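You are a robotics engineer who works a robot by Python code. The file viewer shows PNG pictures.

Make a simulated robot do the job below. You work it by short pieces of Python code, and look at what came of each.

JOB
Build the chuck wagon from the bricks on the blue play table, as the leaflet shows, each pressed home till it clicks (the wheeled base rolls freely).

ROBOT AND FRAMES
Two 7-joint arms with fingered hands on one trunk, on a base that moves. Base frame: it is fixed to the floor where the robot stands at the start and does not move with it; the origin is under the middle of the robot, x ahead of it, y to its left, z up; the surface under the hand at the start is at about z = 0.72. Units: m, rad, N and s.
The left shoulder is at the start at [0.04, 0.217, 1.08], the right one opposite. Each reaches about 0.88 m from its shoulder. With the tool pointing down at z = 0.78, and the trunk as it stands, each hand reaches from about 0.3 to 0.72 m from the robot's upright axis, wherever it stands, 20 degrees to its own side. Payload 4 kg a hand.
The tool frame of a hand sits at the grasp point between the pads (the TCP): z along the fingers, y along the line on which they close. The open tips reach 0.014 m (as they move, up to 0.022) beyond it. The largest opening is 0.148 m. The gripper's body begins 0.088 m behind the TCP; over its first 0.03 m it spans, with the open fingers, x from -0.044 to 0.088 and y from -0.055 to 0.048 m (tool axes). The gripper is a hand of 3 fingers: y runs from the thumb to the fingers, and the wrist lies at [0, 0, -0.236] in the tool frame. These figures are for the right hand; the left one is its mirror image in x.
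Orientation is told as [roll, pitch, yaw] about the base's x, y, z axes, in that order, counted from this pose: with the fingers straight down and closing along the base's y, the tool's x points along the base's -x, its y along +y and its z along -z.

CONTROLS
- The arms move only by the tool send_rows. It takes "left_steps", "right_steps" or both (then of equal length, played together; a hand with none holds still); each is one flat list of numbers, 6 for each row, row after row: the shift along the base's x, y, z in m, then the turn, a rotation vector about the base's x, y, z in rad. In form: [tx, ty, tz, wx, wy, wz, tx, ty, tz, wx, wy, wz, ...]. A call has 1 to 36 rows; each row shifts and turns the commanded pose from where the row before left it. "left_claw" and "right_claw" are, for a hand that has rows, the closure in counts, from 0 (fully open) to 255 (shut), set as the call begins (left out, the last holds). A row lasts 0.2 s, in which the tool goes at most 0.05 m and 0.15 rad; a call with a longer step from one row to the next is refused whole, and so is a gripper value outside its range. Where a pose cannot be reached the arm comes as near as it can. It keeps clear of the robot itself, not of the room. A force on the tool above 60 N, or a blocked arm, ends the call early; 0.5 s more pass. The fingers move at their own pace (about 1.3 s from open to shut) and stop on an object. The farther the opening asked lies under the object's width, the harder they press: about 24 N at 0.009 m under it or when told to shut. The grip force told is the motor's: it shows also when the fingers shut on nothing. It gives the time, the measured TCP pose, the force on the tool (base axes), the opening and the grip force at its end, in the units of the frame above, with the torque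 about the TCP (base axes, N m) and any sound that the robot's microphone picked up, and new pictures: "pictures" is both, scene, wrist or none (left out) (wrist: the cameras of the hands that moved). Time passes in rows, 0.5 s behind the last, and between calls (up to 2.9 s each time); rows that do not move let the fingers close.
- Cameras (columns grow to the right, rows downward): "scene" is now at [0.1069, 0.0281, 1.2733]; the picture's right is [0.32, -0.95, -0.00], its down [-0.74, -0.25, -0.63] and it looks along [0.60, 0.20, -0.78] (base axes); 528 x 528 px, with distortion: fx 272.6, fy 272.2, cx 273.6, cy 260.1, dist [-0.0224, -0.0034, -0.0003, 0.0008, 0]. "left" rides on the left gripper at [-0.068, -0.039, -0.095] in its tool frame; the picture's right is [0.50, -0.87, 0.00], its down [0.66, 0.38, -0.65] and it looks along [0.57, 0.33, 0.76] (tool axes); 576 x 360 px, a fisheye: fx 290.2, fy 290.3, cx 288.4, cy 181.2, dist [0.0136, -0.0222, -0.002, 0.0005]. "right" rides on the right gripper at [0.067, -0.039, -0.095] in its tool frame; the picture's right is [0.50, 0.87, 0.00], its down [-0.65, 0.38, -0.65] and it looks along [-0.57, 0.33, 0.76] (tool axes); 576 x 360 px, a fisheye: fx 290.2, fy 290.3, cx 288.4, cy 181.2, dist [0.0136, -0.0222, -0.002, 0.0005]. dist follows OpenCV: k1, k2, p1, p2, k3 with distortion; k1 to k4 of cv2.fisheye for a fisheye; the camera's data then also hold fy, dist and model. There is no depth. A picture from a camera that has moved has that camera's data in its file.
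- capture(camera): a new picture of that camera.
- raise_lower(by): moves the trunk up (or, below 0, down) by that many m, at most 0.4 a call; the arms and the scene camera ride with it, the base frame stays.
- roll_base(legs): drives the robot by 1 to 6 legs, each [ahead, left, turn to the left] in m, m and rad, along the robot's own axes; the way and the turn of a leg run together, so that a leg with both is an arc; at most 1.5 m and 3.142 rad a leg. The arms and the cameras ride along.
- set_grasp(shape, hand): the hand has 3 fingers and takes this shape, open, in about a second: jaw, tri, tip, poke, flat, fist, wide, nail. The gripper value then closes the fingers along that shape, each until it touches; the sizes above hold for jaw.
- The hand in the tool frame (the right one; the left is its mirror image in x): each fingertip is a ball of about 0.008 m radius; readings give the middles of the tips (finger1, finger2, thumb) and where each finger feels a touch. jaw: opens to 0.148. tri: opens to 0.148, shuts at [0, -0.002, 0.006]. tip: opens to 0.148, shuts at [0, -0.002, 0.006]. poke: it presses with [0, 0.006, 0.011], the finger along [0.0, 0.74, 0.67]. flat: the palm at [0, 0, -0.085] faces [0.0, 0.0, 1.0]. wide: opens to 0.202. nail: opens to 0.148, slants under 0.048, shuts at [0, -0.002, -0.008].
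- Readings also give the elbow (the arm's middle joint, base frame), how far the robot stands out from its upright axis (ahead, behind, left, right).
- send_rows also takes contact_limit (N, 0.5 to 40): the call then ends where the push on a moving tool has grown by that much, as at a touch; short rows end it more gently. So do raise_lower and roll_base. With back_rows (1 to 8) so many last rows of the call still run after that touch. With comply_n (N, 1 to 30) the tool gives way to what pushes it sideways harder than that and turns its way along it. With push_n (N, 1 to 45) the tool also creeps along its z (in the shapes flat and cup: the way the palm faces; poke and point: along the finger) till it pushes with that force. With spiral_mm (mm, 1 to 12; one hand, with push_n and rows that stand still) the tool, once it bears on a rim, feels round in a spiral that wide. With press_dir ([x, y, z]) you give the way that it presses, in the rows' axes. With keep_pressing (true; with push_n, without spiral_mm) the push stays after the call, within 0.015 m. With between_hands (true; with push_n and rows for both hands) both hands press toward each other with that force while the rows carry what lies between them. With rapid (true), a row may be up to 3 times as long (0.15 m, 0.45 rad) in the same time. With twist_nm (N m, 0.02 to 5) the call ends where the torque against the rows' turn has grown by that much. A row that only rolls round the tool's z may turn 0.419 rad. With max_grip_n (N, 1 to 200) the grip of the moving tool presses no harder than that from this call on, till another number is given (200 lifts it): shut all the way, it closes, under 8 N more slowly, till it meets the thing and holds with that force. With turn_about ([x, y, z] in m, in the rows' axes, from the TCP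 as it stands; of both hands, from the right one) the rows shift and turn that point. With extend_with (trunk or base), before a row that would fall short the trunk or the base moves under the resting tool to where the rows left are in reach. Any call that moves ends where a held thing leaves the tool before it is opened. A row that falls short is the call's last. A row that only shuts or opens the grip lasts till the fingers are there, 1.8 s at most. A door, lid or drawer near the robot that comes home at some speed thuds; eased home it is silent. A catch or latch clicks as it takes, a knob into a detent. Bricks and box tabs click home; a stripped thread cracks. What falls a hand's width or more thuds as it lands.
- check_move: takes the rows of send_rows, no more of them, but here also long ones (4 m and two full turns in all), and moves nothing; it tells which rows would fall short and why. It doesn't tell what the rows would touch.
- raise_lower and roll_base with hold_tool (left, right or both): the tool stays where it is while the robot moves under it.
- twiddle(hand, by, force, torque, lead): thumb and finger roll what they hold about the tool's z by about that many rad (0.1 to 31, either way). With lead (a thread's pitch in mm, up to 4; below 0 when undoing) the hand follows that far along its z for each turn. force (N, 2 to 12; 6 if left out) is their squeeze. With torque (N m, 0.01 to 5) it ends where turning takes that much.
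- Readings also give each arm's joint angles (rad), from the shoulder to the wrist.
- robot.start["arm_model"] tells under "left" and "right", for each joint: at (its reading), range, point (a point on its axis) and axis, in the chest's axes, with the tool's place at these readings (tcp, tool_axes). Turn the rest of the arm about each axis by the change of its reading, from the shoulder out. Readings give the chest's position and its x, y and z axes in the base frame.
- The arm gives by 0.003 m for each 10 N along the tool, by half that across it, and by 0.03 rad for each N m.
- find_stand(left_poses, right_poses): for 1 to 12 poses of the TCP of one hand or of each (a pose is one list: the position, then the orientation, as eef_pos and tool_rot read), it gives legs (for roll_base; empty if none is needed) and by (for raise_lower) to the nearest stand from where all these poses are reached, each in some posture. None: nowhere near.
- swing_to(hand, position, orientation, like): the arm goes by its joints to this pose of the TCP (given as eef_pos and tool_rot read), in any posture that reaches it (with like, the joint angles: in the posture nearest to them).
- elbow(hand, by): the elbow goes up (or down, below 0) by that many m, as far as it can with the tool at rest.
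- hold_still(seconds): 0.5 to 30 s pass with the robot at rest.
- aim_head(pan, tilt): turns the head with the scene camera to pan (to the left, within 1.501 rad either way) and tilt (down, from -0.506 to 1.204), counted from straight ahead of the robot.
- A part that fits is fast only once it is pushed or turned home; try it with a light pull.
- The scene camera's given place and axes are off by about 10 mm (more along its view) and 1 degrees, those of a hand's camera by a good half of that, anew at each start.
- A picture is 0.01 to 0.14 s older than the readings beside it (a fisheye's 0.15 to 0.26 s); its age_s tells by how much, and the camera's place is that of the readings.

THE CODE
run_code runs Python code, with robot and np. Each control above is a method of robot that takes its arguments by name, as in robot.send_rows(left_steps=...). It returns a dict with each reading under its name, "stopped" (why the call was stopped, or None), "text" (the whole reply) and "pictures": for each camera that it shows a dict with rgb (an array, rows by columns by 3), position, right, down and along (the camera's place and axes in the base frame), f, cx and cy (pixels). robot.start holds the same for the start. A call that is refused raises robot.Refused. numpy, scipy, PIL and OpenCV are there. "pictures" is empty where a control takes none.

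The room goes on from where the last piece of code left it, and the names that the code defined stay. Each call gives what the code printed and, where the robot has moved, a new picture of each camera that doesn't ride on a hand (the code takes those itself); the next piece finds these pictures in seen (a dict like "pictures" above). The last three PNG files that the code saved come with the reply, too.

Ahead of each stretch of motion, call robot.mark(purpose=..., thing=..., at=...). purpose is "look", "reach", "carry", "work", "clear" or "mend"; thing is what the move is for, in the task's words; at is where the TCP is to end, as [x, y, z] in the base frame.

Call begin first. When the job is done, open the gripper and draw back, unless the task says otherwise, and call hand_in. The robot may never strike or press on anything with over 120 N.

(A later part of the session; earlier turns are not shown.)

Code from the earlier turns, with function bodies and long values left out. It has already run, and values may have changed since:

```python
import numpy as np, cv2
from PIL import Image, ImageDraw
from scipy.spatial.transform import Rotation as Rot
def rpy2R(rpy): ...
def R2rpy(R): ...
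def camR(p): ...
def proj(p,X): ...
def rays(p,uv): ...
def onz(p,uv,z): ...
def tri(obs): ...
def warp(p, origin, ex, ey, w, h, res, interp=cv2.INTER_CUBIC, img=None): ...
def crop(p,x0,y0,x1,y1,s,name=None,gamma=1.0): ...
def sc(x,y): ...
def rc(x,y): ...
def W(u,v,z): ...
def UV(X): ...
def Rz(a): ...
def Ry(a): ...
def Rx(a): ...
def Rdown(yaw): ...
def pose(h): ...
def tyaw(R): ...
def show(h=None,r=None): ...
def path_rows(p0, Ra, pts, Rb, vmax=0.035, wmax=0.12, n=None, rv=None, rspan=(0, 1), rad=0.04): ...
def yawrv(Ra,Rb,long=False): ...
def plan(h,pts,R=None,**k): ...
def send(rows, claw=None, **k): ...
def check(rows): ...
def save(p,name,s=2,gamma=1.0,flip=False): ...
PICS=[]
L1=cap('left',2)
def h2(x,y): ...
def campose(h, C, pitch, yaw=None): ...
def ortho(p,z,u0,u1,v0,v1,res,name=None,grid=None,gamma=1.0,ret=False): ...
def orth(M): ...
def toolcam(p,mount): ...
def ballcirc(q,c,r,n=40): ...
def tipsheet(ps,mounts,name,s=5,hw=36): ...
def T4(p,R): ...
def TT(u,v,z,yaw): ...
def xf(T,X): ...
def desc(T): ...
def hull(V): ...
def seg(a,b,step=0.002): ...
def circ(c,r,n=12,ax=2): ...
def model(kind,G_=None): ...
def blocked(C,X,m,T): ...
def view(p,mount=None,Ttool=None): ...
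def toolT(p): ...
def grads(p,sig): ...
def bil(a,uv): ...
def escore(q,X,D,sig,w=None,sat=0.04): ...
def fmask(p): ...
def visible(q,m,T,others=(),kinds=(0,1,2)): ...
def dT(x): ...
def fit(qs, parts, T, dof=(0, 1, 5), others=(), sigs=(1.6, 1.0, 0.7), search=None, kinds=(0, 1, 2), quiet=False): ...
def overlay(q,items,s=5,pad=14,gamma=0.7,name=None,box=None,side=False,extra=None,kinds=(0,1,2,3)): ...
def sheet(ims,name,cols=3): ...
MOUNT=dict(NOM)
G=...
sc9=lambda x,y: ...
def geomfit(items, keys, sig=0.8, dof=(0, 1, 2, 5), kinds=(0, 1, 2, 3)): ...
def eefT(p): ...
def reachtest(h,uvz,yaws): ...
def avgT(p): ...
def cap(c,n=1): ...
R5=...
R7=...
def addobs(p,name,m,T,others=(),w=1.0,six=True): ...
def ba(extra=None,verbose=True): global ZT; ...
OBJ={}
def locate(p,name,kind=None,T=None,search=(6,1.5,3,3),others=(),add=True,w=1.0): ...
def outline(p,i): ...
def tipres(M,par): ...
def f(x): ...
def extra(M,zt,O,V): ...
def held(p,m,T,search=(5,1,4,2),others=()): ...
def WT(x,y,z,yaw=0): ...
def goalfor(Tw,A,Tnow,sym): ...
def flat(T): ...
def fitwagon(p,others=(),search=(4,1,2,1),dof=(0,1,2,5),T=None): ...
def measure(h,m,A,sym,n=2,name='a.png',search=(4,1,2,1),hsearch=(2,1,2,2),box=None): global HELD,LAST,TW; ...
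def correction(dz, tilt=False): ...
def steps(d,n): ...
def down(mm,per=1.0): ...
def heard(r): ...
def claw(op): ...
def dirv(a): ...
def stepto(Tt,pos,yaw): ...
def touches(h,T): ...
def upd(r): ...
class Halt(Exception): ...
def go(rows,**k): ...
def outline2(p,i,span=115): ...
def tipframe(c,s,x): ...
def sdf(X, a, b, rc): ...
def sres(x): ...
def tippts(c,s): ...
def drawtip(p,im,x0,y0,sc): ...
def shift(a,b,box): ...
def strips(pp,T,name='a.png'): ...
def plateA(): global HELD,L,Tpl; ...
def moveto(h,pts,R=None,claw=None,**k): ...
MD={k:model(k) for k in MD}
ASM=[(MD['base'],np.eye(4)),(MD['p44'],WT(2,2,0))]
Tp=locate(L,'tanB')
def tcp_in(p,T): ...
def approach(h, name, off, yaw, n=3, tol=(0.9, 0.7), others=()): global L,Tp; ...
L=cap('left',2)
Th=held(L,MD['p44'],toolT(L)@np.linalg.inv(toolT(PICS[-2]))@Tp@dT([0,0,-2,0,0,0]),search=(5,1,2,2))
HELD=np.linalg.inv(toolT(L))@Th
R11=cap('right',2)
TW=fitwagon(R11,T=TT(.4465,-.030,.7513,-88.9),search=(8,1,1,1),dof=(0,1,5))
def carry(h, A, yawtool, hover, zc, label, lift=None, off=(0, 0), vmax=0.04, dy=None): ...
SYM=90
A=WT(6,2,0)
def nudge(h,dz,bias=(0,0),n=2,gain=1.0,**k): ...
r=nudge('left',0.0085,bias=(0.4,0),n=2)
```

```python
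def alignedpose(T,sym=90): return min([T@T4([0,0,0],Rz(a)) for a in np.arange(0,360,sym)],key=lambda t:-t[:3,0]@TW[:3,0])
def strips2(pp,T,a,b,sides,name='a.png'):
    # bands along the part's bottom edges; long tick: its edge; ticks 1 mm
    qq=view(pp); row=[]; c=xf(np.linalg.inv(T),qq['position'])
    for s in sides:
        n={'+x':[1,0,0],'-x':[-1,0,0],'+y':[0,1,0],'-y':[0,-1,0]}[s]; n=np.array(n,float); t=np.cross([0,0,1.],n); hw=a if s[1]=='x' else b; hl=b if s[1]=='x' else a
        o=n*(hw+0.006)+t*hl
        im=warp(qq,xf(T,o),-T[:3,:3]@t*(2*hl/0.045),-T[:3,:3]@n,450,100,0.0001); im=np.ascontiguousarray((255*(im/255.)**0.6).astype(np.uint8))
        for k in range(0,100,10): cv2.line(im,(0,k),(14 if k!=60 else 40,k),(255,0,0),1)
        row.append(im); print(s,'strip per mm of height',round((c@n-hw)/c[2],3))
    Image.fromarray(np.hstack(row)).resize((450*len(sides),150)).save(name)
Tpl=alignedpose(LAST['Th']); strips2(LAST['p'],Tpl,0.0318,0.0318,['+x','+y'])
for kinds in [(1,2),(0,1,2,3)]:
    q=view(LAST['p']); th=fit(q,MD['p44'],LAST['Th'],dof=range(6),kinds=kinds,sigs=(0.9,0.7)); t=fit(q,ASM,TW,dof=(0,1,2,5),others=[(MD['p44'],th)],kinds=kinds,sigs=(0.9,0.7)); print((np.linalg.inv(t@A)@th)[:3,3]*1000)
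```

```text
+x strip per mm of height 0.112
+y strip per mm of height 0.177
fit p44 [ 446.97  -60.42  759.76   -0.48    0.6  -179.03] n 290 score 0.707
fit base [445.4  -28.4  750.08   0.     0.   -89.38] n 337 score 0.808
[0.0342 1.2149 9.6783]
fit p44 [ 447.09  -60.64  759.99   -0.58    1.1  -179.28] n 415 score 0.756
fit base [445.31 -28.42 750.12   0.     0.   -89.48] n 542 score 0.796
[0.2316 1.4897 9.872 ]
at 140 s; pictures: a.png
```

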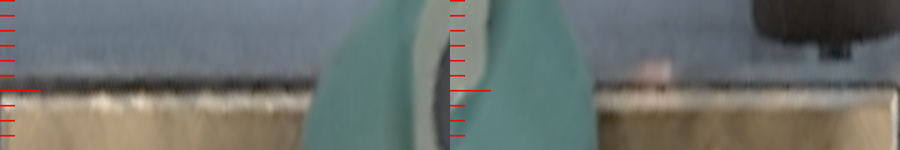

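```python
def measure(h,m,A,sym,n=2,name='a.png',search=(4,1,2,1),hsearch=(2,1,2,2),box=None,hk=(1,2),wk=(1,2),hdof=range(6)):
    global TW,HELD,LAST,L,Th
    L=p=cap(h,n); Tt=toolT(p); q=view(p)
    t=fit(q,m,Tt@HELD,search=hsearch,sigs=(1.3,0.8),quiet=True); t=fit(q,m,t,dof=hdof,sigs=(0.9,),quiet=True); Th=fit(q,m,t,dof=hdof,sigs=(0.8,0.7),kinds=hk); HELD=np.linalg.inv(Tt)@Th
    o=[(m,Th)]; t=fit(q,ASM,TW,search=search,sigs=(1.3,0.9),others=o,quiet=True); t=fit(q,ASM,t,dof=(0,1,2,5),sigs=(0.9,),others=o,quiet=True,kinds=(0,1,2,3))
    TW=fit(q,ASM,t,dof=(0,1,2,5),sigs=(0.8,0.7),others=o,kinds=wk)
    Tg=goalfor(TW,A,Th,sym); E=np.linalg.inv(TW)@Th; Eg=np.linalg.inv(TW)@Tg
    rv=np.degrees(Rot.from_matrix(E[:3,:3]@Eg[:3,:3].T).as_rotvec()); off=(E[:3,3]-Eg[:3,3])*1000
    print('OFF mm',off.round(2),'deg',rv.round(2),'| all edges',(((np.linalg.inv(t)@Th)[:3,3]-Eg[:3,3])*1000).round(2),'| held',(HELD[:3,3]*1000).round(2))
    if name: overlay(q,[(m,Th)]+[(mm,TW@B) for mm,B in ASM],s=3,name=name,box=box)
    LAST=dict(p=p,Tt=Tt,Th=Th,Tg=Tg,off=off,rv=rv); return LAST
d=TW[:3,:3]@np.array([0.0001,-0.00115,0])
rows=np.r_[[np.r_[d+[0,0,-0.0015],0,0,-0.006]],down(10,1.0)]
r=send({'left':rows},contact_limit=4); show('left',r); heard(r)
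measure('left',MD['p44'],A,90,search=(2,1,0.5,0.5),name=None); strips2(L,alignedpose(Th),0.0318,0.0318,['+x','+y'])
```

```text
STOPPED stopped in row 9 (left hand): the force on the tool changed by as much as was asked; the commanded pose now lies on the row's line, as far along as the tool got
left uvz [ 0.4421 -0.0564  0.7795] rpy [ -0.06   0.06 -13.74] F [0.1, -0.5, 0.7] T [-0.06, 0.01, 0.02] open 0.0482 grip 3.8 j [1.461, 0.122, -1.665, 1.916, -2.286, 1.82, -0.578]
    tips [[-0.0267, 0.0149, 0.0053], [0.0245, 0.014, 0.0055], [0.0006, -0.0296, 0.0051]] {'left_touch': [[-0.0281, 0.0123, 0.0139], None, [-0.0031, -0.0318, 0.0139]]}
t 141.8 stopped stopped in row 9 (left hand): the force on the tool changed by as much as was asked; the commanded pose now lies on the row's line, as far along as the tool got
   >> stopped in row 9 (left hand): the force on the tool changed by as much as was asked; the commanded pose now lies on the row's line, as far along as the tool got
fit p44 [ 445.46  -63.82  755.2    -0.13    1.43 -179.17] n 280 score 0.787
fit base [444.74 -31.49 751.2    0.     0.   -89.31] n 332 score 0.921
OFF mm [0.34 0.33 4.  ] deg [1.43 0.13 0.15] | all edges [1.44 0.6  5.09] | held [-4.36 -6.21 24.03]
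+x strip per mm of height 0.109
+y strip per mm of height 0.19
at 142 s; pictures: scene, a.png
```

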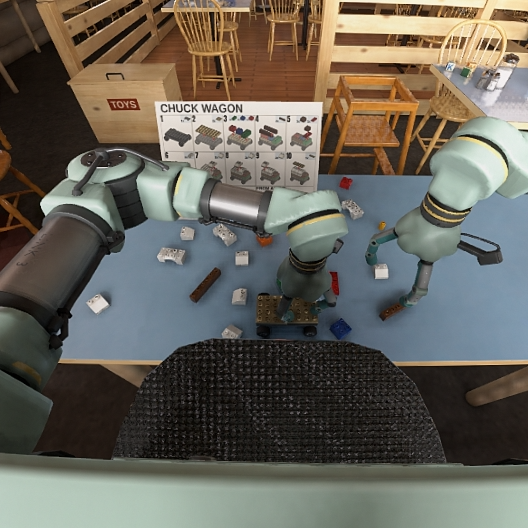

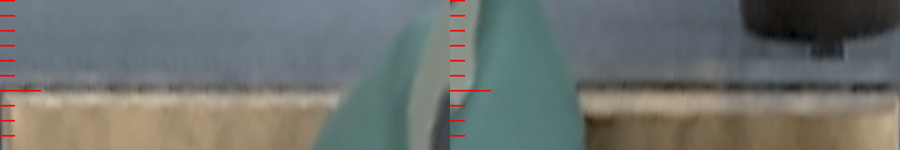

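```python
def release(h,op,lift=0.009,first=0.001):
    r=send({h:np.array([[0,0,first,0,0,0],[0,0,lift*0.4,0,0,0],[0,0,lift*0.6-first,0,0,0]])},claw={h:claw(op)},max_grip_n=200)
    if r['stopped']: show(h,r); raise Halt(r['stopped'])
    return r
def bunch(h,shift,n=3):
    return go({h:np.r_[steps(np.r_[shift,0,0,0],n)]},claw={h:245})
def push(h,F,n=8):
    r=send({h:np.zeros((n,6))},push_n=F); show(h,r); print('HEARD',r.get('heard')); return r
robot.mark(purpose='work',thing='second tan 4x4 plate',at=(Th[:3,3]+[0,0,0.02]).tolist())
Tt=LAST['Tt']; release('left',0.056,0.008,0.002)
d=Th[:3,3]-Tt[:3,3]+W(-0.001,0.002,0); d[2]=0
r=bunch('left',d); show('left',r)
L=cap('left',2); t=held(L,MD['p44'],Th,search=(6,1,2,2)); print('tcp in plate',tcp_in(L,alignedpose(t)))
tw=fitwagon(L,others=[(MD['p44'],t)],search=(5,1,1,1)); print((np.linalg.inv(tw@A)@t)[:3,3]*1000)
```

```text
left uvz [ 0.4435 -0.0601  0.7886] rpy [  0.06   0.06 -13.74] F [0.6, -0.1, 0.2] T [-0.01, -0.03, -0.01] open 0.0108 grip 20.0 j [1.478, 0.106, -1.656, 1.906, -2.271, 1.831, -0.579]
    tips [[-0.006, 0.003, 0.0016], [0.0061, 0.0028, 0.0025], [0.0002, -0.008, 0.0034]] {}
t 144.2 stopped None
fit p44 [ 443.36  -62.6   754.85   -0.19    1.22 -179.76] n 314 score 0.799
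tcp in plate [-1.2325  0.7138 33.1808]
fit base [442.32 -29.7  750.45   0.     0.   -90.2 ] n 458 score 0.605
[0.8962 1.1633 4.4013]
at 144 s; pictures: scene
```

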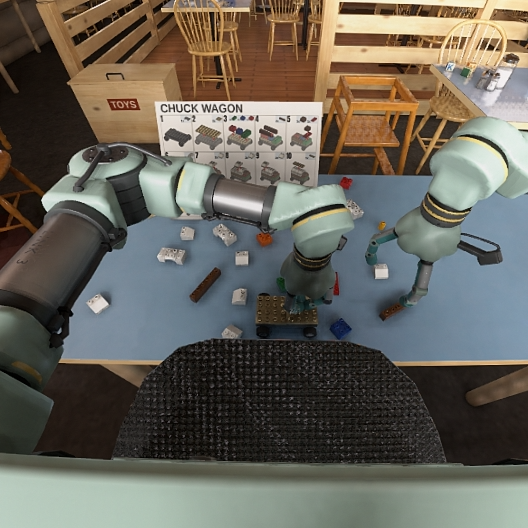

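```python
r=go({'left':down(7,3.5)})
r=push('left',44)
L=cap('left',2); t=held(L,MD['p44'],t@dT([0,0,-3,0,0,0]),search=(8,1,2,2)); TW=fitwagon(L,others=[(MD['p44'],t)],search=(5,1,1,1),T=flat(t)@np.linalg.inv(goalfor(TW,A,t,90))@TW); print((np.linalg.inv(TW@A)@t)[:3,3]*1000)
```

```text
left uvz [ 0.4428 -0.0642  0.7744] rpy [ -0.34  -0.34 -13.74] F [-5.0, -1.4, 42.2] T [0.04, 0.18, 0.05] open 0.0111 grip 13.2 j [1.45, 0.103, -1.676, 1.887, -2.29, 1.801, -0.578]
    tips [[-0.005, 0.0069, 0.0028], [0.0053, 0.0047, 0.0031], [0.0006, -0.0049, 0.0026]] {'left_touch': [None, None, [0.0025, -0.0044, 0.0072]]}
t 147.3 stopped None
HEARD None
fit p44 [ 443.84  -60.11  751.65   -0.3     0.83 -179.48] n 275 score 0.749
fit base [443.77 -27.79 751.02   0.     0.   -89.8 ] n 469 score 0.585
[ 0.3215 -0.0435  0.6243]
at 147 s; pictures: scene
```

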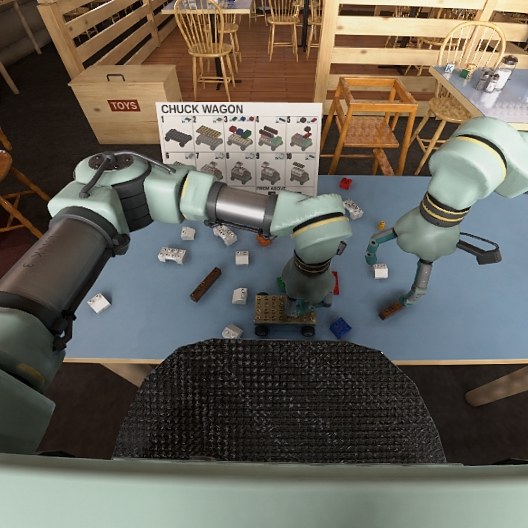

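```python
L=cap('left',4); q=view(L)
tb=fit(q,MD['p44'],alignedpose(t),dof=range(6),kinds=(1,2),sigs=(0.8,0.7)); ta=fit(q,MD['p44'],TW@WT(2,2,0),dof=range(6),kinds=(1,2),sigs=(0.8,0.7),others=[(MD['p44'],tb)])
print(xf(np.linalg.inv(flat(ta))@tb,[[-.032,-.032,0],[-.032,.032,0],[.032,-.032,0],[.032,.032,0]])*1000); print('tcp',tcp_in(L,tb))
R12=cap('right',4)
sheet([crop(L,130,20,440,250,3,gamma=0.6),crop(R12,350,145,470,260,6,gamma=0.6)],'a.png')
```

```text
fit p44 [444.11 -60.69 752.27   0.83  -0.3  -89.25] n 135 score 0.622
fit p44 [444.39   3.26 752.14   0.55  -0.33 -89.57] n 203 score 0.791
[[ 32.1311 -32.9373  -0.5068]
 [ 31.7709  31.055    0.4213]
 [ 96.1292 -32.5819  -0.1675]
 [ 95.769   31.4103   0.7606]]
tcp [ 4.0945 -0.9734 21.8082]
at 147 s; pictures: a.png
```

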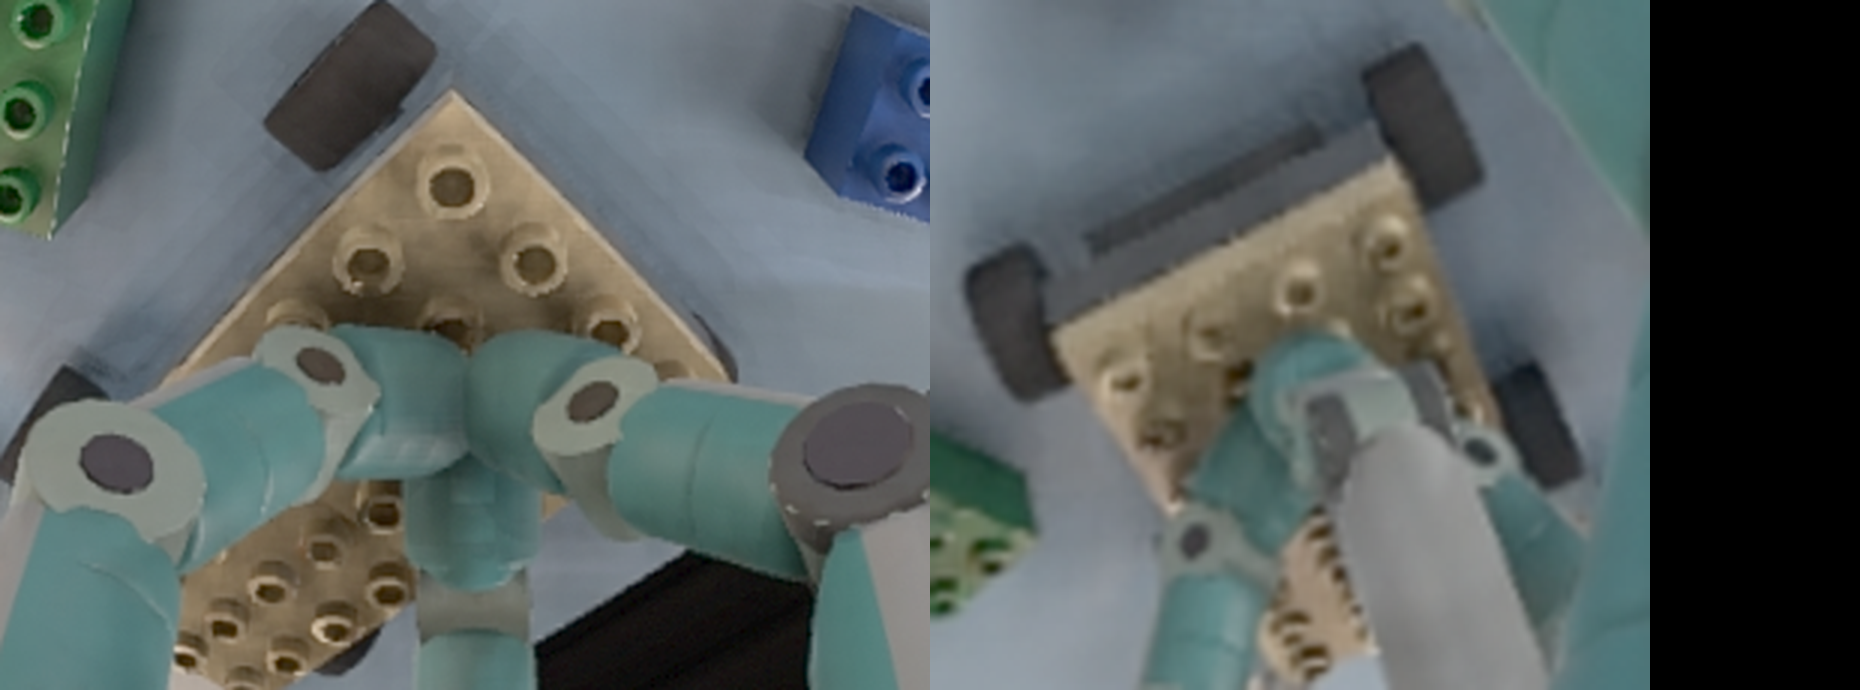

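```python
r=push('left',45,8); print(r.get('left_mean force')); heard(r)
```

```text
left uvz [ 0.4416 -0.0639  0.7716] rpy [ -0.4   -0.29 -13.68] F [-4.9, -1.8, 43.8] T [-0.03, 0.2, 0.04] open 0.0109 grip 13.4 j [1.447, 0.103, -1.677, 1.883, -2.292, 1.796, -0.578]
    tips [[-0.005, 0.0069, 0.0028], [0.0053, 0.0047, 0.0031], [0.0004, -0.0042, 0.0009]] {'left_touch': [None, None, [0.0033, -0.004, 0.0085]], 'heard': 'click'}
t 149.2 stopped None
HEARD click
[-4.58, -1.46, 42.94]
   >> heard: click
at 149 s; pictures: scene
```

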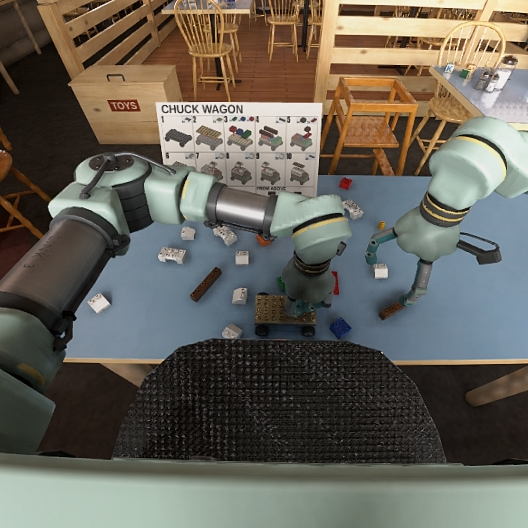

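```python
ASM=[(MD['base'],np.eye(4)),(MD['p44'],WT(2,2,0)),(MD['p44'],WT(6,2,0))]; TW=TT(.4442,-.0285,.7513,-89.5)
q=toolcam(L1,MOUNT['left']); rad=np.array([-0.866,0.5,0]); lat=np.array([-0.5,-0.866,0])
def onside(uv,o=0.0098):
    d=rays(q,uv)[0]; t=(o-q['position']@lat)/(d@lat); X=q['position']+t*d; return np.array([X@rad,X[2]])*1000
for r_,k,d in [(81.5,h2(152,316),h2(197,177)),(54.5,h2(155,316),h2(267,198)),(34.3,h2(209,316),h2(341,220)),(28.9,h2(240,319),h2(376,231)),(1.4,h2(372,354),h2(508,290)),('nail26',(100,158),(181,123))]:
    K,D=onside(k),onside(d); print(r_,'knee',K.round(1),'distal',D.round(1),'link',np.linalg.norm(K-D).round(1))
```

```text
81.5 knee [ 65.6 -48.4] distal [ 76.5 -18.1] link 32.2
54.5 knee [ 65.3 -48.2] distal [ 63.8 -15.9] link 32.4
34.3 knee [ 59.  -44.5] distal [ 50.8 -13.3] link 32.3
28.9 knee [ 55.2 -42.8] distal [ 44.7 -12.1] link 32.4
1.4 knee [ 37.3 -39.4] distal [ 19.8 -12.3] link 32.2
nail26 knee [ 60.  -45.2] distal [ 45.4 -17.8] link 31.0
at 149 s; pictures: none, as the robot has not moved
```

```python
lib6=r'''
def fingerballs(r,shape='jaw'):
    rr=[1.4,28.9,34.3,54.5,81.5]
    if shape=='jaw':
        D=np.array([np.interp(r,rr,[19.8,45.3,50,63.8,76.5]),np.interp(r,rr,[-12.3,-12.4,-13.3,-15.9,-18.1])]); K=np.array([np.interp(r,rr,[37.3,55.2,59,65.3,65.6]),np.interp(r,rr,[-39.4,-42.8,-44.5,-48.2,-48.4])]); C=np.array([r,6.]); N=np.array([r+np.interp(r,rr,[2,0.7,0.5,-2.6,-6]),14.3])
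    else: D=np.array([r+20.5,-17.8]); K=np.array([r+35,-45.]); C=np.array([r,-8.]); N=np.array([r-3.8,-0.7])
    B=[(C,8.0),(N,1.0)]+[(C+(D-C)*t,9+1.5*t) for t in (0.25,0.5,0.75,1)]+[(D+(K-D)*t,10.5+1.5*t) for t in (0.25,0.5,0.75,1)]
    return B
def dist_to(X,m,T):
    x=xf(np.linalg.inv(T),X); d=np.full(len(x),1.0)
    if m['kind'] not in('slope','base','round'):
        e=np.abs(x-[0,0,m['H']/2])-[m['a'],m['b'],m['H']/2]; d=np.linalg.norm(np.maximum(e,0),axis=1)+np.minimum(e.max(1),0)
    else:
        for e in m['S']: d=np.minimum(d,(x@e[:,:3].T+e[:,3]).max(1))
    s=m['studs']; dr=np.linalg.norm(x[:,None,:2]-s[None,:,:2],axis=2)-G['rs']; dz=np.abs(x[:,2:3]-s[0,2]-G['hs']/2)-G['hs']/2
    return np.minimum(d,(np.hypot(np.maximum(dr,0),np.maximum(dz,0))+np.minimum(np.maximum(dr,dz),0)).min(1))
def clearance(pos,yaw,rs,obst,shape='jaw'):
    out=[]
    for a,r in zip((30,150,270),rs if np.ndim(rs) else [rs]*3):
        B=fingerballs(r,shape); X=np.array([np.asarray(pos)+1e-3*(b[0][0]*dirv(yaw+a)-[0,0,b[0][1]]) for b in B]); R=np.array([b[1] for b in B])
        d=np.min([dist_to(X,m,T)*1e3-R for m,T in obst],0); out.append('%d:%.1f(%d)'%((yaw+a)%360,d.min(),d.argmin()))
    return out
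def wagonparts(): return [(m,TW@B) for m,B in ASM]
'''
open('lib6.py','w').write(lib6); exec(lib6)
Tg_=OBJ['green'][1]; print(desc(Tg_))
for odd in (113.5,-66.5):
    pos=Tg_[:3,3]+0.012*dirv(odd)+[0,0,0.0215]; print(odd,clearance(pos,odd-30,33,wagonparts()+[OBJ['redpl']]))
p0,Ra=pose('left')
robot.mark(purpose='clear',thing='second tan 4x4 plate',at=W(0.49,0.26,0.86).tolist())
r=send({'left':np.array([[0,0,z*1e-3,0,0,0] for z in (10,14,14)])},claw={'left':228}); show('left',r)
```

```text
[534.41 -42.88 719.7    0.     0.   -66.55]
113.5 ['113:7.5(6)', '233:0.1(5)', '353:63.1(0)']
-66.5 ['293:28.1(5)', '53:59.6(0)', '173:1.3(6)']
left uvz [ 0.4437 -0.0598  0.7897] rpy [  0.06   0.23 -13.17] F [0.1, 0.3, -0.7] T [-0.02, -0.01, 0.0] open 0.0175 grip 0.0 j [1.489, 0.108, -1.658, 1.906, -2.255, 1.822, -0.571]
    tips [[-0.0141, 0.008, 0.0057], [0.014, 0.0076, 0.0057], [0.0001, -0.0166, 0.006]] {}
t 150.5 stopped None
at 150 s; pictures: scene
```

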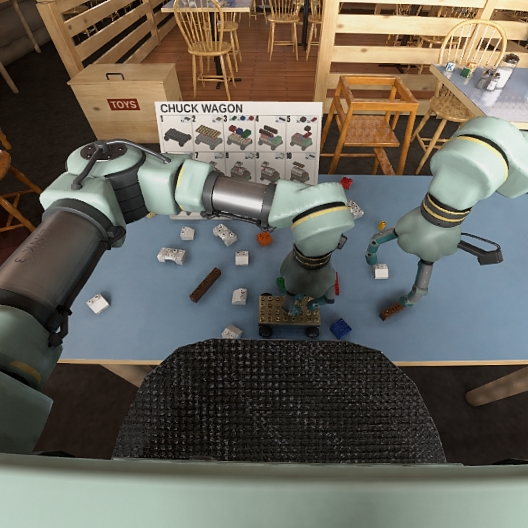

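```python
odd=23.45; tl=Tg_[:3,3]+0.022*dirv(odd); tl[2]=0.775
print(clearance(np.r_[tl[:2],ZT+0.018],odd+90,50,wagonparts()+[OBJ['redpl'],(MD['b22'],TT(.675,.017,ZT,30)),(MD['b22'],TT(.608,.073,ZT,0))]))
p0,_=pose('left')
rows={'left':plan('left',[p0+W(0,0.03,0.05),W(0.49,0.27,0.86)],vmax=0.045),'right':plan('right',[np.r_[tl[:2],0.84]+W(-0.01,-0.04,0),tl],Rdown(odd+90),wmax=0.135,rad=0.05,rspan=(0,0.9))}
if check(rows):
    robot.mark(purpose='reach',thing='green 2x4 brick',at=[tl[0],tl[1],ZT+0.018])
    r=go(rows,claw={'right':claw(0.088)},max_grip_n=200); show('right',r)
    L=cap('right',2); Tp=locate(L,'green'); print('tcp',tcp_in(L,Tp))
    TW=fitwagon(L,search=(10,1.5,2,1),T=TW@dT([8,0,0,0,0,0]))
    overlay(view(L),[(MD['b24'],Tp)]+wagonparts(),s=2,name='a.png',box=(0,0,576,360))
```

```text
['143:5.3(5)', '263:29.3(4)', '23:45.0(5)']
{'left': 'every row is in reach', 'right': 'every row is in reach'}
right uvz [ 0.5527 -0.0319  0.7727] rpy [  0.11  -0.06 113.51] F [-1.1, 0.2, 0.0] T [-0.02, 0.01, 0.03] open 0.0876 grip 0.1 j [1.58, 0.262, -1.819, 1.648, -2.051, 1.58, 0.511]
    tips [[0.0452, 0.0263, 0.0061], [-0.0447, 0.026, 0.0059], [-0.0004, -0.052, 0.006]] {}
t 154.9 stopped None
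74 green [532.76 -44.7  719.48   0.     0.   -66.36] (np.float64(0.73), 289)
tcp [-2.944  23.7159 53.0635]
fit base [443.68 -36.   752.05   0.     0.   -90.13] n 956 score 0.801
at 155 s; pictures: scene, a.png
```

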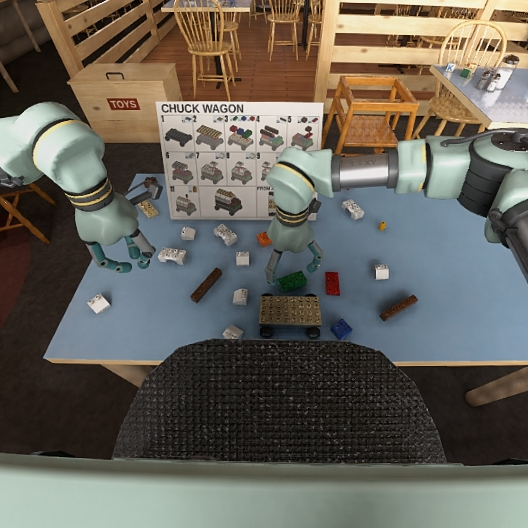

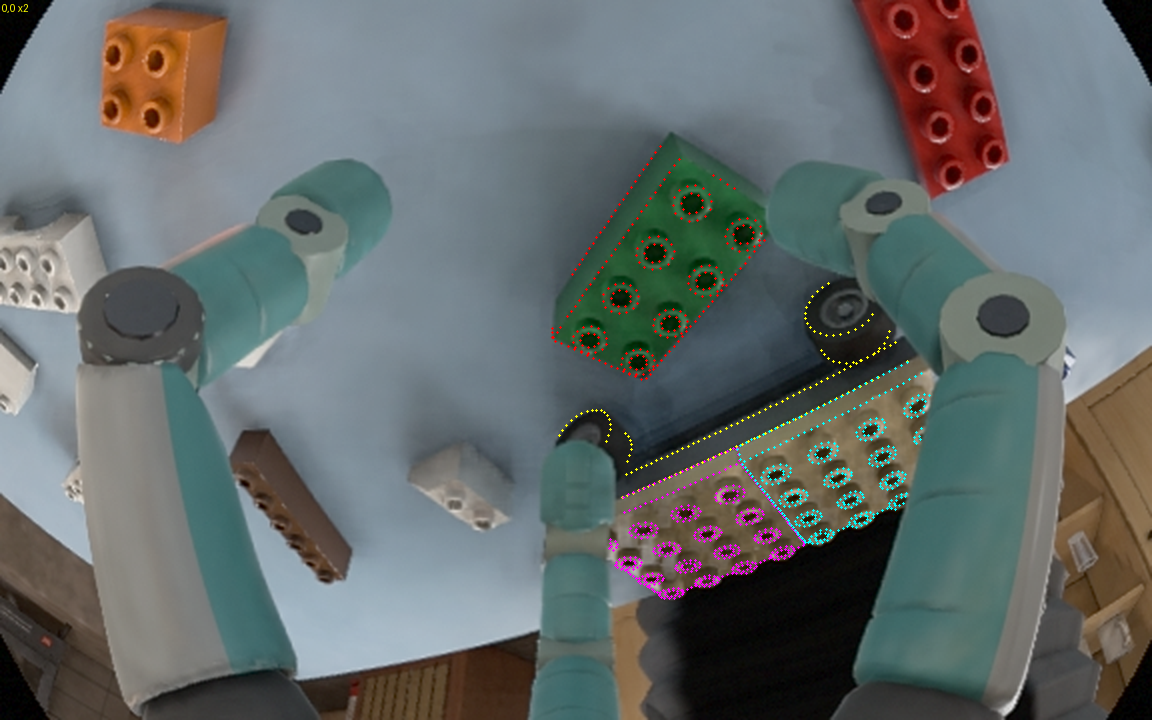

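```python
approach('right','green',[0,22,19],desc(Tp)[5]+180,n=4,tol=(2.0,2.0))
r=go({'right':np.zeros((1,6))},claw={'right':claw(0.058)},max_grip_n=24); show('right',r)
def grabbed(h,m,search=(3,1,3,1.5)):
    global L,Th,HELD
    L=cap(h,2); Th=held(L,m,Tp,search=search); HELD=np.linalg.inv(toolT(L))@Th; print('held',HELD[:3,3]*1000); touches(h,HELD)
grabbed('right',MD['b24'])
```

```text
fit b24 [533.93 -43.57 718.43   0.     0.   -66.6 ] n 299 score 0.735
  err [0.76 0.27 1.38]
right uvz [ 0.554  -0.0347  0.7386] rpy [ -0.11   0.23 113.51] F [-0.4, -0.4, -0.5] T [0.0, -0.01, -0.03] open 0.0876 grip 0.0 j [1.52, 0.262, -1.845, 1.625, -2.094, 1.531, 0.525]
    tips [[0.0452, 0.0263, 0.0061], [-0.0447, 0.026, 0.0059], [-0.0004, -0.052, 0.006]] {}
t 156.3 stopped None
right uvz [ 0.5545 -0.0361  0.7409] rpy [ -0.17   0.23 113.51] F [1.0, 1.3, 3.0] T [-0.03, 0.01, -0.02] open 0.0629 grip 0.1 j [1.522, 0.262, -1.845, 1.625, -2.094, 1.531, 0.524]
    tips [[0.037, 0.0217, 0.0067], [-0.0378, 0.0218, 0.0067], [-0.0003, -0.0369, 0.0063]] {'right_touch': [[0.0318, 0.0227, 0.0077], [-0.0317, 0.0217, 0.0066], None]}
t 158.0 stopped None
fit b24 [536.06 -43.92 720.47  -0.    -0.   -67.21] n 279 score 0.740
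held [-0.6349 20.0832 19.9134]
   tip [37.6 -1.2 13.4] touch [32.4 -2.2 12.3]
   tip [-37.2  -2.3  13.1] touch [-31.1  -2.1  13.2]
   tip [-0.5 56.9 13.8] touch None
at 158 s; pictures: scene
```

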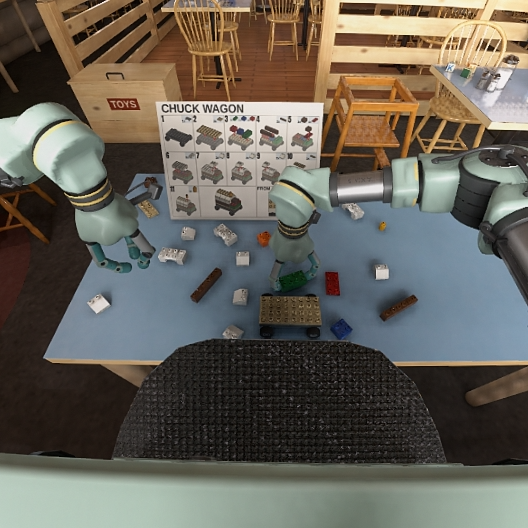

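```python
SYM=180; A=WT(7,2,0.0064,90)
carry('right',A,0,0.012,0.774,'green 2x4 brick')
measure('right',MD['b24'],A,180,hsearch=(3,1,4,2));
```

```text
tool yaw 113.55263091678428 -> 0.6362495437779074 18 rows
{'right': 'every row is in reach'}
right uvz [ 0.4419 -0.106   0.7905] rpy [-0.4   0.    0.58] F [-0.8, 0.8, 0.2] T [0.01, 0.03, -0.01] open 0.0602 grip 0.0 j [1.375, 0.525, -1.539, 2.199, -2.405, 1.986, 2.573]
    tips [[0.036, 0.0185, 0.0054], [-0.0359, 0.0193, 0.0063], [-0.0003, -0.0369, 0.0063]] {'right_touch': [[0.0321, 0.019, 0.0055], [-0.031, 0.0186, 0.0057], None]}
t 162.3 stopped None
fit b24 [ 442.86  -87.    770.86    1.98    0.16 -179.59] n 175 score 0.767
fit base [444.83 -35.57 751.91   0.     0.   -89.9 ] n 369 score 0.840
OFF mm [ 3.42 -2.06 12.55] deg [ 0.17 -1.98  0.3 ] | all edges [ 3.27 -2.16 12.44] | held [-0.46 18.39 18.92]
at 162 s; pictures: scene, a.png
```

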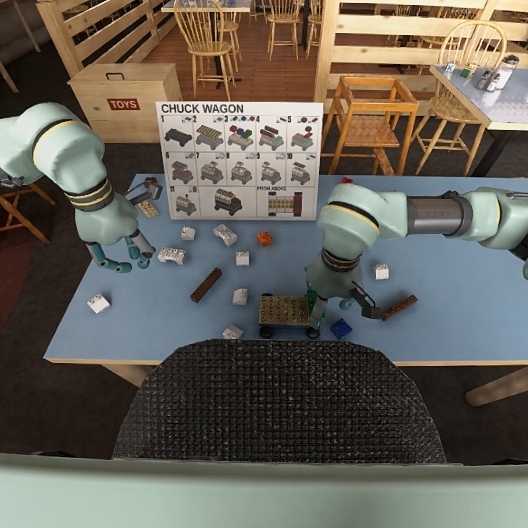

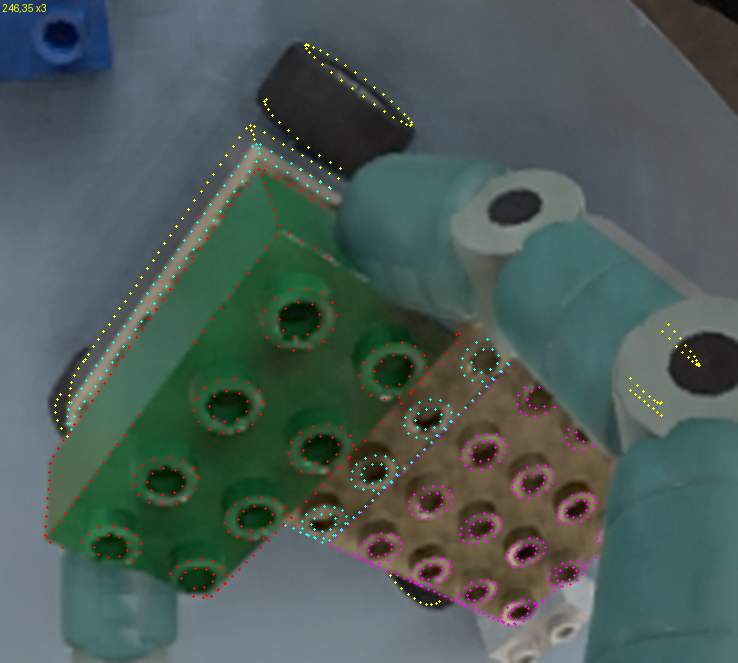

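```python
def nudge(h,dz,bias=(0,0),n=2,gain=1.0,tilt=False,run=True,**k):
    c=correction(dz,tilt); c[:3]+=TW[:3,:3]@np.array([bias[0],bias[1],0])*1e-3; c[:2]*=gain
    rows=steps(c,n)
    if n>1: rows[:,:2]=c[:2]*np.diff(np.r_[0,np.minimum(1,np.arange(1,n+1)/(n-0.7))])[:,None]
    return go({h:rows},**k) if run else rows
robot.mark(purpose='carry',thing='green 2x4 brick',at=(LAST['Tt'][:3,3]+correction(0.003)[:3]).tolist())
r=nudge('right',0.006,tilt=True)
measure('right',MD['b24'],A,180,search=(2,1,0.5,0.5),name=None);
```

```text
fit b24 [ 444.52  -82.44  764.06    0.4    -0.11 -179.48] n 176 score 0.789
fit base [443.89 -34.99 752.07   0.     0.   -89.81] n 353 score 0.776
OFF mm [-0.54  0.47  5.59] deg [-0.1  -0.4   0.32] | all edges [-0.52  0.27  5.64] | held [-0.27 18.61 18.76]
at 163 s; pictures: scene
```

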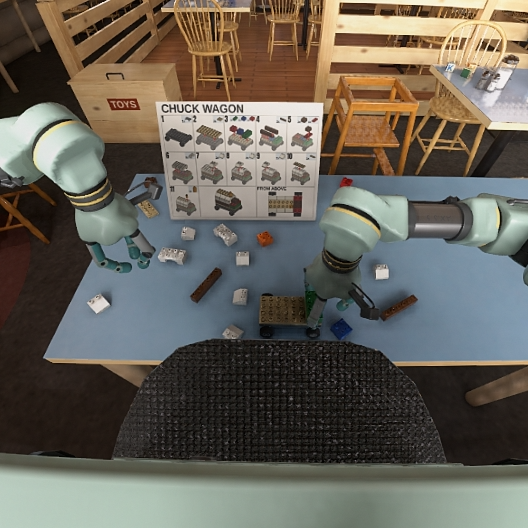

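```python
d=TW[:3,:3]@np.array([0.0005,-0.0004,0])
robot.mark(purpose='work',thing='green 2x4 brick',at=(LAST['Tt'][:3,3]-[0,0,0.006]).tolist())
r=send({'right':np.r_[[np.r_[d+[0,0,-0.0008],0,0,-0.004]],down(3,1.0),down(15,1.5),np.zeros((2,6))]},contact_limit=32); show('right',r); heard(r)
measure('right',MD['b24'],A,180,search=(5,1,1,1),hsearch=(5,1,2,2),name=None); touches('right',HELD)
```

```text
right uvz [ 0.4461 -0.0991  0.7766] rpy [ 2.98 -0.23  0.41] F [-1.8, -0.9, 29.1] T [0.59, 0.21, 0.05] open 0.0624 grip 0.1 j [1.316, 0.553, -1.515, 2.183, -2.421, 1.92, 2.564]
    tips [[0.037, 0.0208, 0.0047], [-0.0352, 0.0213, 0.0046], [-0.0003, -0.0369, 0.0063]] {'right_touch': [[0.0327, 0.0211, 0.0051], [-0.0309, 0.0203, 0.0048], None]}
t 166.7 stopped None
fit b24 [ 444.52  -78.81  762.2    -0.08   -0.33 -179.29] n 176 score 0.817
fit base [444.53 -32.51 751.83   0.     0.   -89.68] n 371 score 0.849
OFF mm [-1.69 -0.27  3.97] deg [-0.33  0.08  0.38] | all edges [-2.11 -0.2   3.6 ] | held [ 0.63 20.27 15.74]
   tip [36.5 -0.1 10.7] touch [32.2 -0.4 10.3]
   tip [-35.7  -0.3  11.5] touch [-31.4   0.7  11.2]
   tip [-0.6 57.6  6.5] touch None
at 167 s; pictures: scene
```

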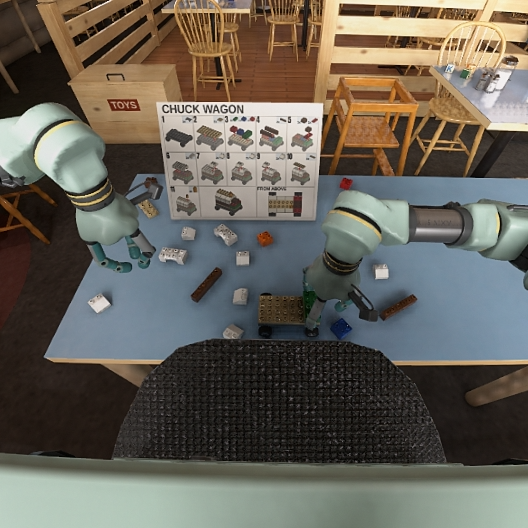

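```python
robot.mark(purpose='mend',thing='green 2x4 brick',at=(LAST['Tt'][:3,3]+[0,0,0.006]).tolist())
r=go({'right':down(-16.5,5.5)}); show('right',r)
measure('right',MD['b24'],A,180,search=(5,1,1,1),hsearch=(5,1,2,2),name=None);
```

```text
right uvz [ 0.4425 -0.1017  0.7809] rpy [1.55 0.17 0.18] F [0.2, 0.3, 0.0] T [0.01, 0.02, -0.01] open 0.0624 grip 0.0 j [1.335, 0.541, -1.522, 2.19, -2.416, 1.95, 2.573]
    tips [[0.0355, 0.024, 0.0056], [-0.0377, 0.0217, 0.0058], [-0.0003, -0.0369, 0.0063]] {'right_touch': [[0.0313, 0.0227, 0.0055], [-0.0333, 0.0226, 0.0062], None]}
t 168.0 stopped None
fit b24 [443.26 -79.54 763.91  -0.19  -1.81 179.26] n 176 score 0.733
fit base [443.35 -33.56 752.12   0.     0.   -89.79] n 360 score 0.776
OFF mm [-2.02 -0.26  5.39] deg [-1.81  0.21 -0.95] | all edges [-2.28 -0.38  5.18] | held [-0.28 21.77 17.38]
at 168 s; pictures: scene
```

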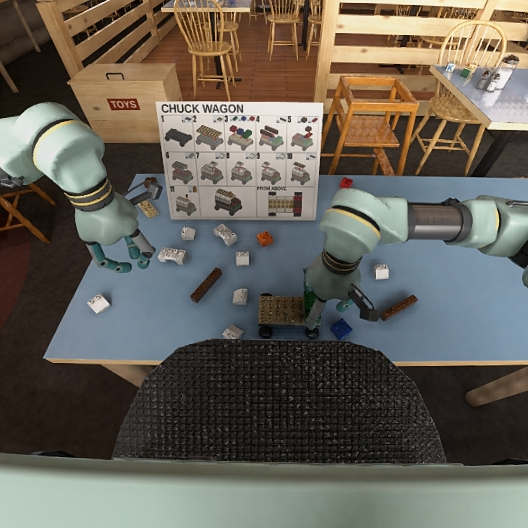

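```python
def settle(h,m,A,sym,dz=0.0049,bias=(0,0),tol=0.4,tries=3,**k):
    for i in range(tries):
        off=LAST['off'][:2]-bias; rv=LAST['rv']; reach=np.hypot(m['a'],m['b'])*1e3
        if np.abs(off).max()<tol and abs(np.radians(rv[2]))*reach<tol and LAST['off'][2]<dz*1e3+1.5: return True
        nudge(h,dz,bias=bias,n=1 if np.linalg.norm(correction(dz)[:3])<0.004 else 2,tilt=np.abs(rv[:2]).max()>1.0)
        measure(h,m,A,sym,search=(1.5,0.75,0.5,0.5),hsearch=(1,1,0,1),name=None,**k)
    off=LAST['off'][:2]-bias; return np.abs(off).max()<tol
print(settle('right',MD['b24'],A,180))
```

```text
fit b24 [ 444.19  -81.87  762.35   -0.66   -0.28 -179.58] n 176 score 0.789
fit base [444.72 -35.61 751.4    0.     0.   -89.74] n 373 score 0.811
OFF mm [-1.74 -0.73  4.55] deg [-0.28  0.66  0.16] | all edges [-2.08 -0.77  4.29] | held [-0.21 21.68 17.52]
fit b24 [ 445.04  -84.27  762.49    0.29    0.47 -178.54] n 176 score 0.799
fit base [444.93 -38.61 751.92   0.     0.   -89.94] n 374 score 0.779
OFF mm [-2.34  0.06  4.17] deg [ 0.47 -0.29  1.39] | all edges [-2.74  0.05  3.89] | held [-0.11 20.37 18.02]
fit b24 [446.26 -88.38 763.17   0.24   0.4  179.63] n 176 score 0.770
fit base [445.74 -41.28 752.25   0.     0.   -90.07] n 354 score 0.844
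OFF mm [-0.9   0.58  4.52] deg [ 0.4  -0.24 -0.3 ] | all edges [ 2.31 -0.53  7.11] | held [ 0.03 19.91 17.99]
False
at 171 s; pictures: scene
```

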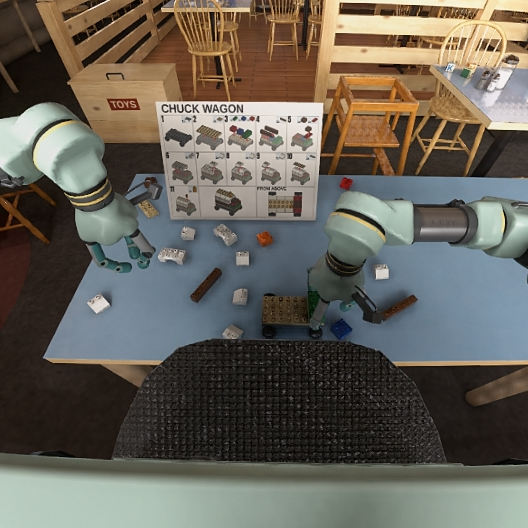

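```python
c=correction(0.0065)
r=go({'right':np.r_[[[0,0,c[2],0,0,0]],[np.r_[c[:2],0,c[3:]]]]}); show('right',r)
measure('right',MD['b24'],A,180,search=(1.5,0.75,0.5,0.5),hsearch=(1,1,0,1));
```

```text
right uvz [ 0.4445 -0.109   0.7816] rpy [ 1.49 -1.38 -0.56] F [0.0, 0.9, 0.4] T [-0.01, 0.01, -0.01] open 0.0612 grip 0.0 j [1.342, 0.56, -1.527, 2.22, -2.44, 1.955, 2.59]
    tips [[0.037, 0.0208, 0.0058], [-0.0364, 0.0209, 0.0061], [-0.0003, -0.0369, 0.0063]] {'right_touch': [[0.032, 0.0207, 0.0057], [-0.0324, 0.0211, 0.0061], None]}
t 171.8 stopped None
fit b24 [445.88 -88.63 764.22  -0.03   0.34 179.48] n 175 score 0.778
fit base [445.42 -40.86 751.81   0.     0.   -89.83] n 351 score 0.818
OFF mm [-0.22  0.32  6.  ] deg [ 0.34  0.03 -0.69] | all edges [-0.51  0.24  5.83] | held [ 0.07 19.99 17.91]
at 172 s; pictures: scene, a.png
```

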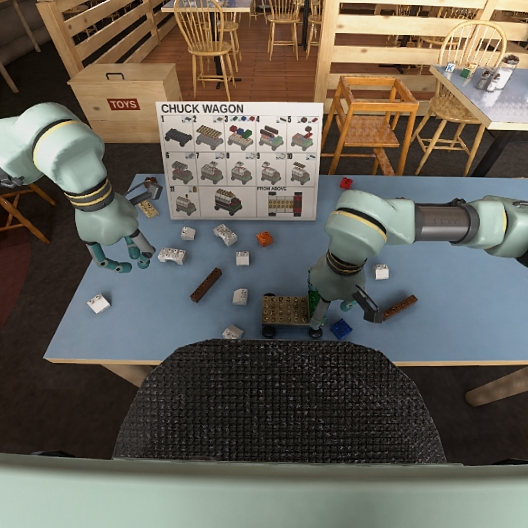

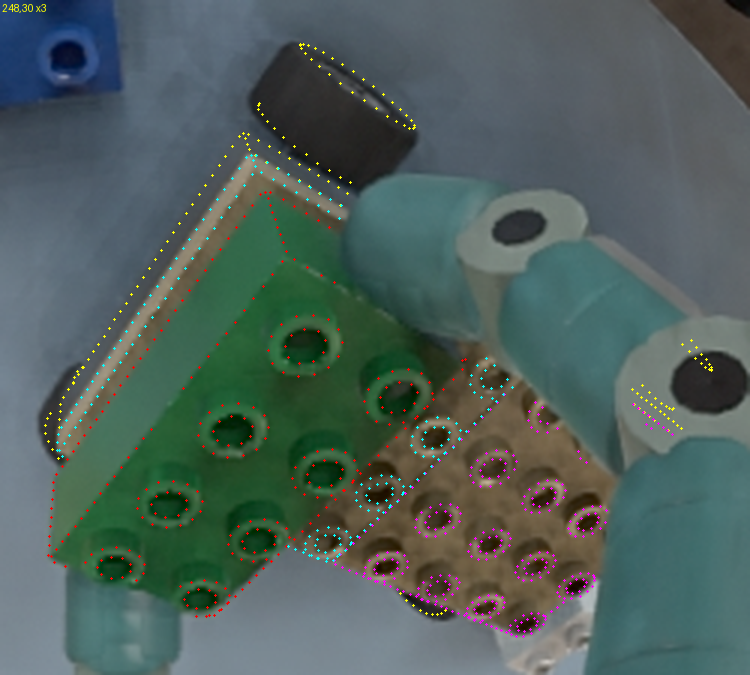

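```python
def setdown(h,bias=(0,0),lim=4,depth=6):
    c=correction(0.0); c[2]=0; c[:3]+=TW[:3,:3]@np.array([bias[0],bias[1],0])*1e-3
    r=send({h:np.r_[[c+[0,0,-0.0003,0,0,0]],down(depth,0.75)]},contact_limit=lim); show(h,r); return r
robot.mark(purpose='work',thing='green 2x4 brick',at=(LAST['Tt'][:3,3]-[0,0,0.006]).tolist())
r=setdown('right',bias=(0.35,0))
measure('right',MD['b24'],A,180,search=(1.5,0.75,0.5,0.5),hsearch=(1,1,0,1),name=None);
```

```text
STOPPED stopped in row 9 (right hand): the force on the tool changed by as much as was asked; the commanded pose now lies on the row's line, as far along as the tool got
right uvz [ 0.4439 -0.1086  0.7795] rpy [ 1.49 -1.55  0.35] F [0.2, -0.4, 1.0] T [-0.01, 0.03, -0.03] open 0.0612 grip 0.2 j [1.335, 0.564, -1.534, 2.224, -2.449, 1.946, 2.58]
    tips [[0.0353, 0.021, 0.0062], [-0.0364, 0.0209, 0.0061], [-0.0003, -0.0369, 0.0063]] {'right_touch': [[0.0319, 0.0211, 0.0061], [-0.0317, 0.0202, 0.0063], None]}
t 174.2 stopped stopped in row 9 (right hand): the force on the tool changed by as much as was asked; the commanded pose now lies on the row's line, as far along as the tool got
fit b24 [ 443.85  -88.45  762.08   -0.38    0.17 -179.88] n 176 score 0.780
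fit base [444.05 -40.52 752.21   0.     0.   -89.98] n 363 score 0.878
OFF mm [-0.07 -0.22  3.47] deg [0.17 0.38 0.1 ] | all edges [-0.23 -0.19  3.37] | held [ 0.17 20.16 17.55]
at 174 s; pictures: scene
```

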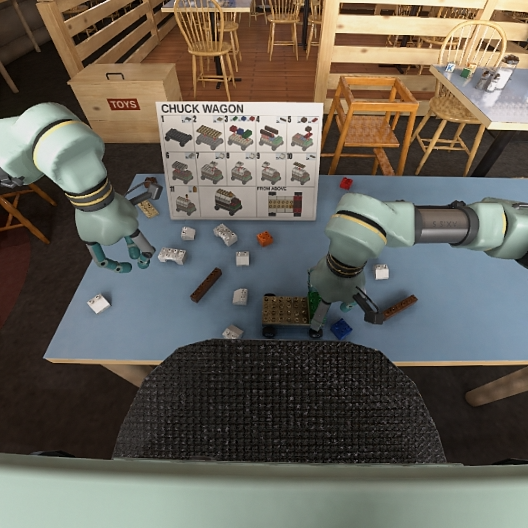

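```python
r=send({'right':np.r_[down(17,2.5),np.zeros((2,6))]}); show('right',r); print('HEARD',r.get('heard'))
measure('right',MD['b24'],A,180,search=(5,1,1,1),hsearch=(5,1,2,2),name=None);
```

```text
right uvz [ 0.4446 -0.1065  0.7725] rpy [ 2.52 -1.66  0.64] F [-2.1, -0.9, 25.1] T [0.47, 0.31, 0.03] open 0.0618 grip 0.0 j [1.312, 0.572, -1.531, 2.213, -2.459, 1.92, 2.571]
    tips [[0.0369, 0.0205, 0.0052], [-0.0357, 0.0194, 0.0051], [-0.0003, -0.0369, 0.0063]] {'right_touch': [[0.032, 0.0211, 0.0045], [-0.0311, 0.0199, 0.0052], None], 'heard': 'click'}
t 176.2 stopped None
HEARD click
fit b24 [ 444.82  -86.56  758.12   -0.63   -0.28 -179.74] n 176 score 0.757
fit base [444.78 -38.59 751.88   0.     0.   -90.05] n 372 score 0.897
OFF mm [-0.04  0.09 -0.17] deg [-0.29  0.63  0.31] | all edges [-0.21 -0.1  -0.23] | held [ 0.45 19.68 15.04]
at 176 s; pictures: scene
```

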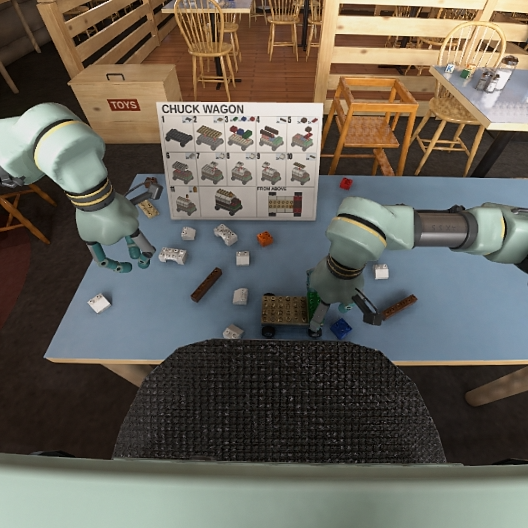

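```python
ASM.append((MD['b24'],A))
c=onz(view(R5),[h2(235,23),h2(253,91),h2(313,73)],ZT+0.0232); u=UV(c); print(u); ya=np.degrees(np.arctan2(*(u[1]-u[0])[1::-1])); c0=(u[0]+u[2])/2
Tb=locate(R5,'blue','b22',TT(c0[0],c0[1],ZT,ya),search=(2,1,4,2),add=False); OBJ['blue']=(MD['b22'],flat(Tb))
Tb2=locate(L,'blue',add=False,search=(4,1,4,2))
Tr_=locate(R7,'brownR','b16',TT(.468,-.283,ZT,-58),search=(10,2,6,2),add=False); OBJ['brownR']=(MD['b16'],Tr_)
for k in range(4):
    odd=(desc(Tb)[5]+90*k)%360; pos=np.r_[Tb[:2,3],ZT+0.022]+0.0123*dirv(odd); print(round(odd),clearance(pos,odd+90,30,wagonparts()+[OBJ['redpl'],OBJ['brownR']]))
```

```text
[[ 0.4116 -0.1551  0.7429]
 [ 0.4243 -0.1461  0.7429]
 [ 0.4156 -0.1342  0.7429]]
15 blue [ 414.34 -145.88  718.42    0.      0.     36.17] 
86 blue [ 415.54 -144.41  718.26    0.      0.     35.98] 
18 brownR [ 468.59 -282.53  719.46    0.      0.    -61.06] 
36 ['156:13.1(2)', '276:48.7(6)', '36:-7.0(8)']
126 ['246:53.0(0)', '6:16.2(8)', '126:1.4(2)']
216 ['336:54.9(0)', '96:2.6(8)', '216:60.5(0)']
306 ['66:-7.2(8)', '186:47.5(9)', '306:36.1(5)']
at 176 s; pictures: none, as the robot has not moved
```

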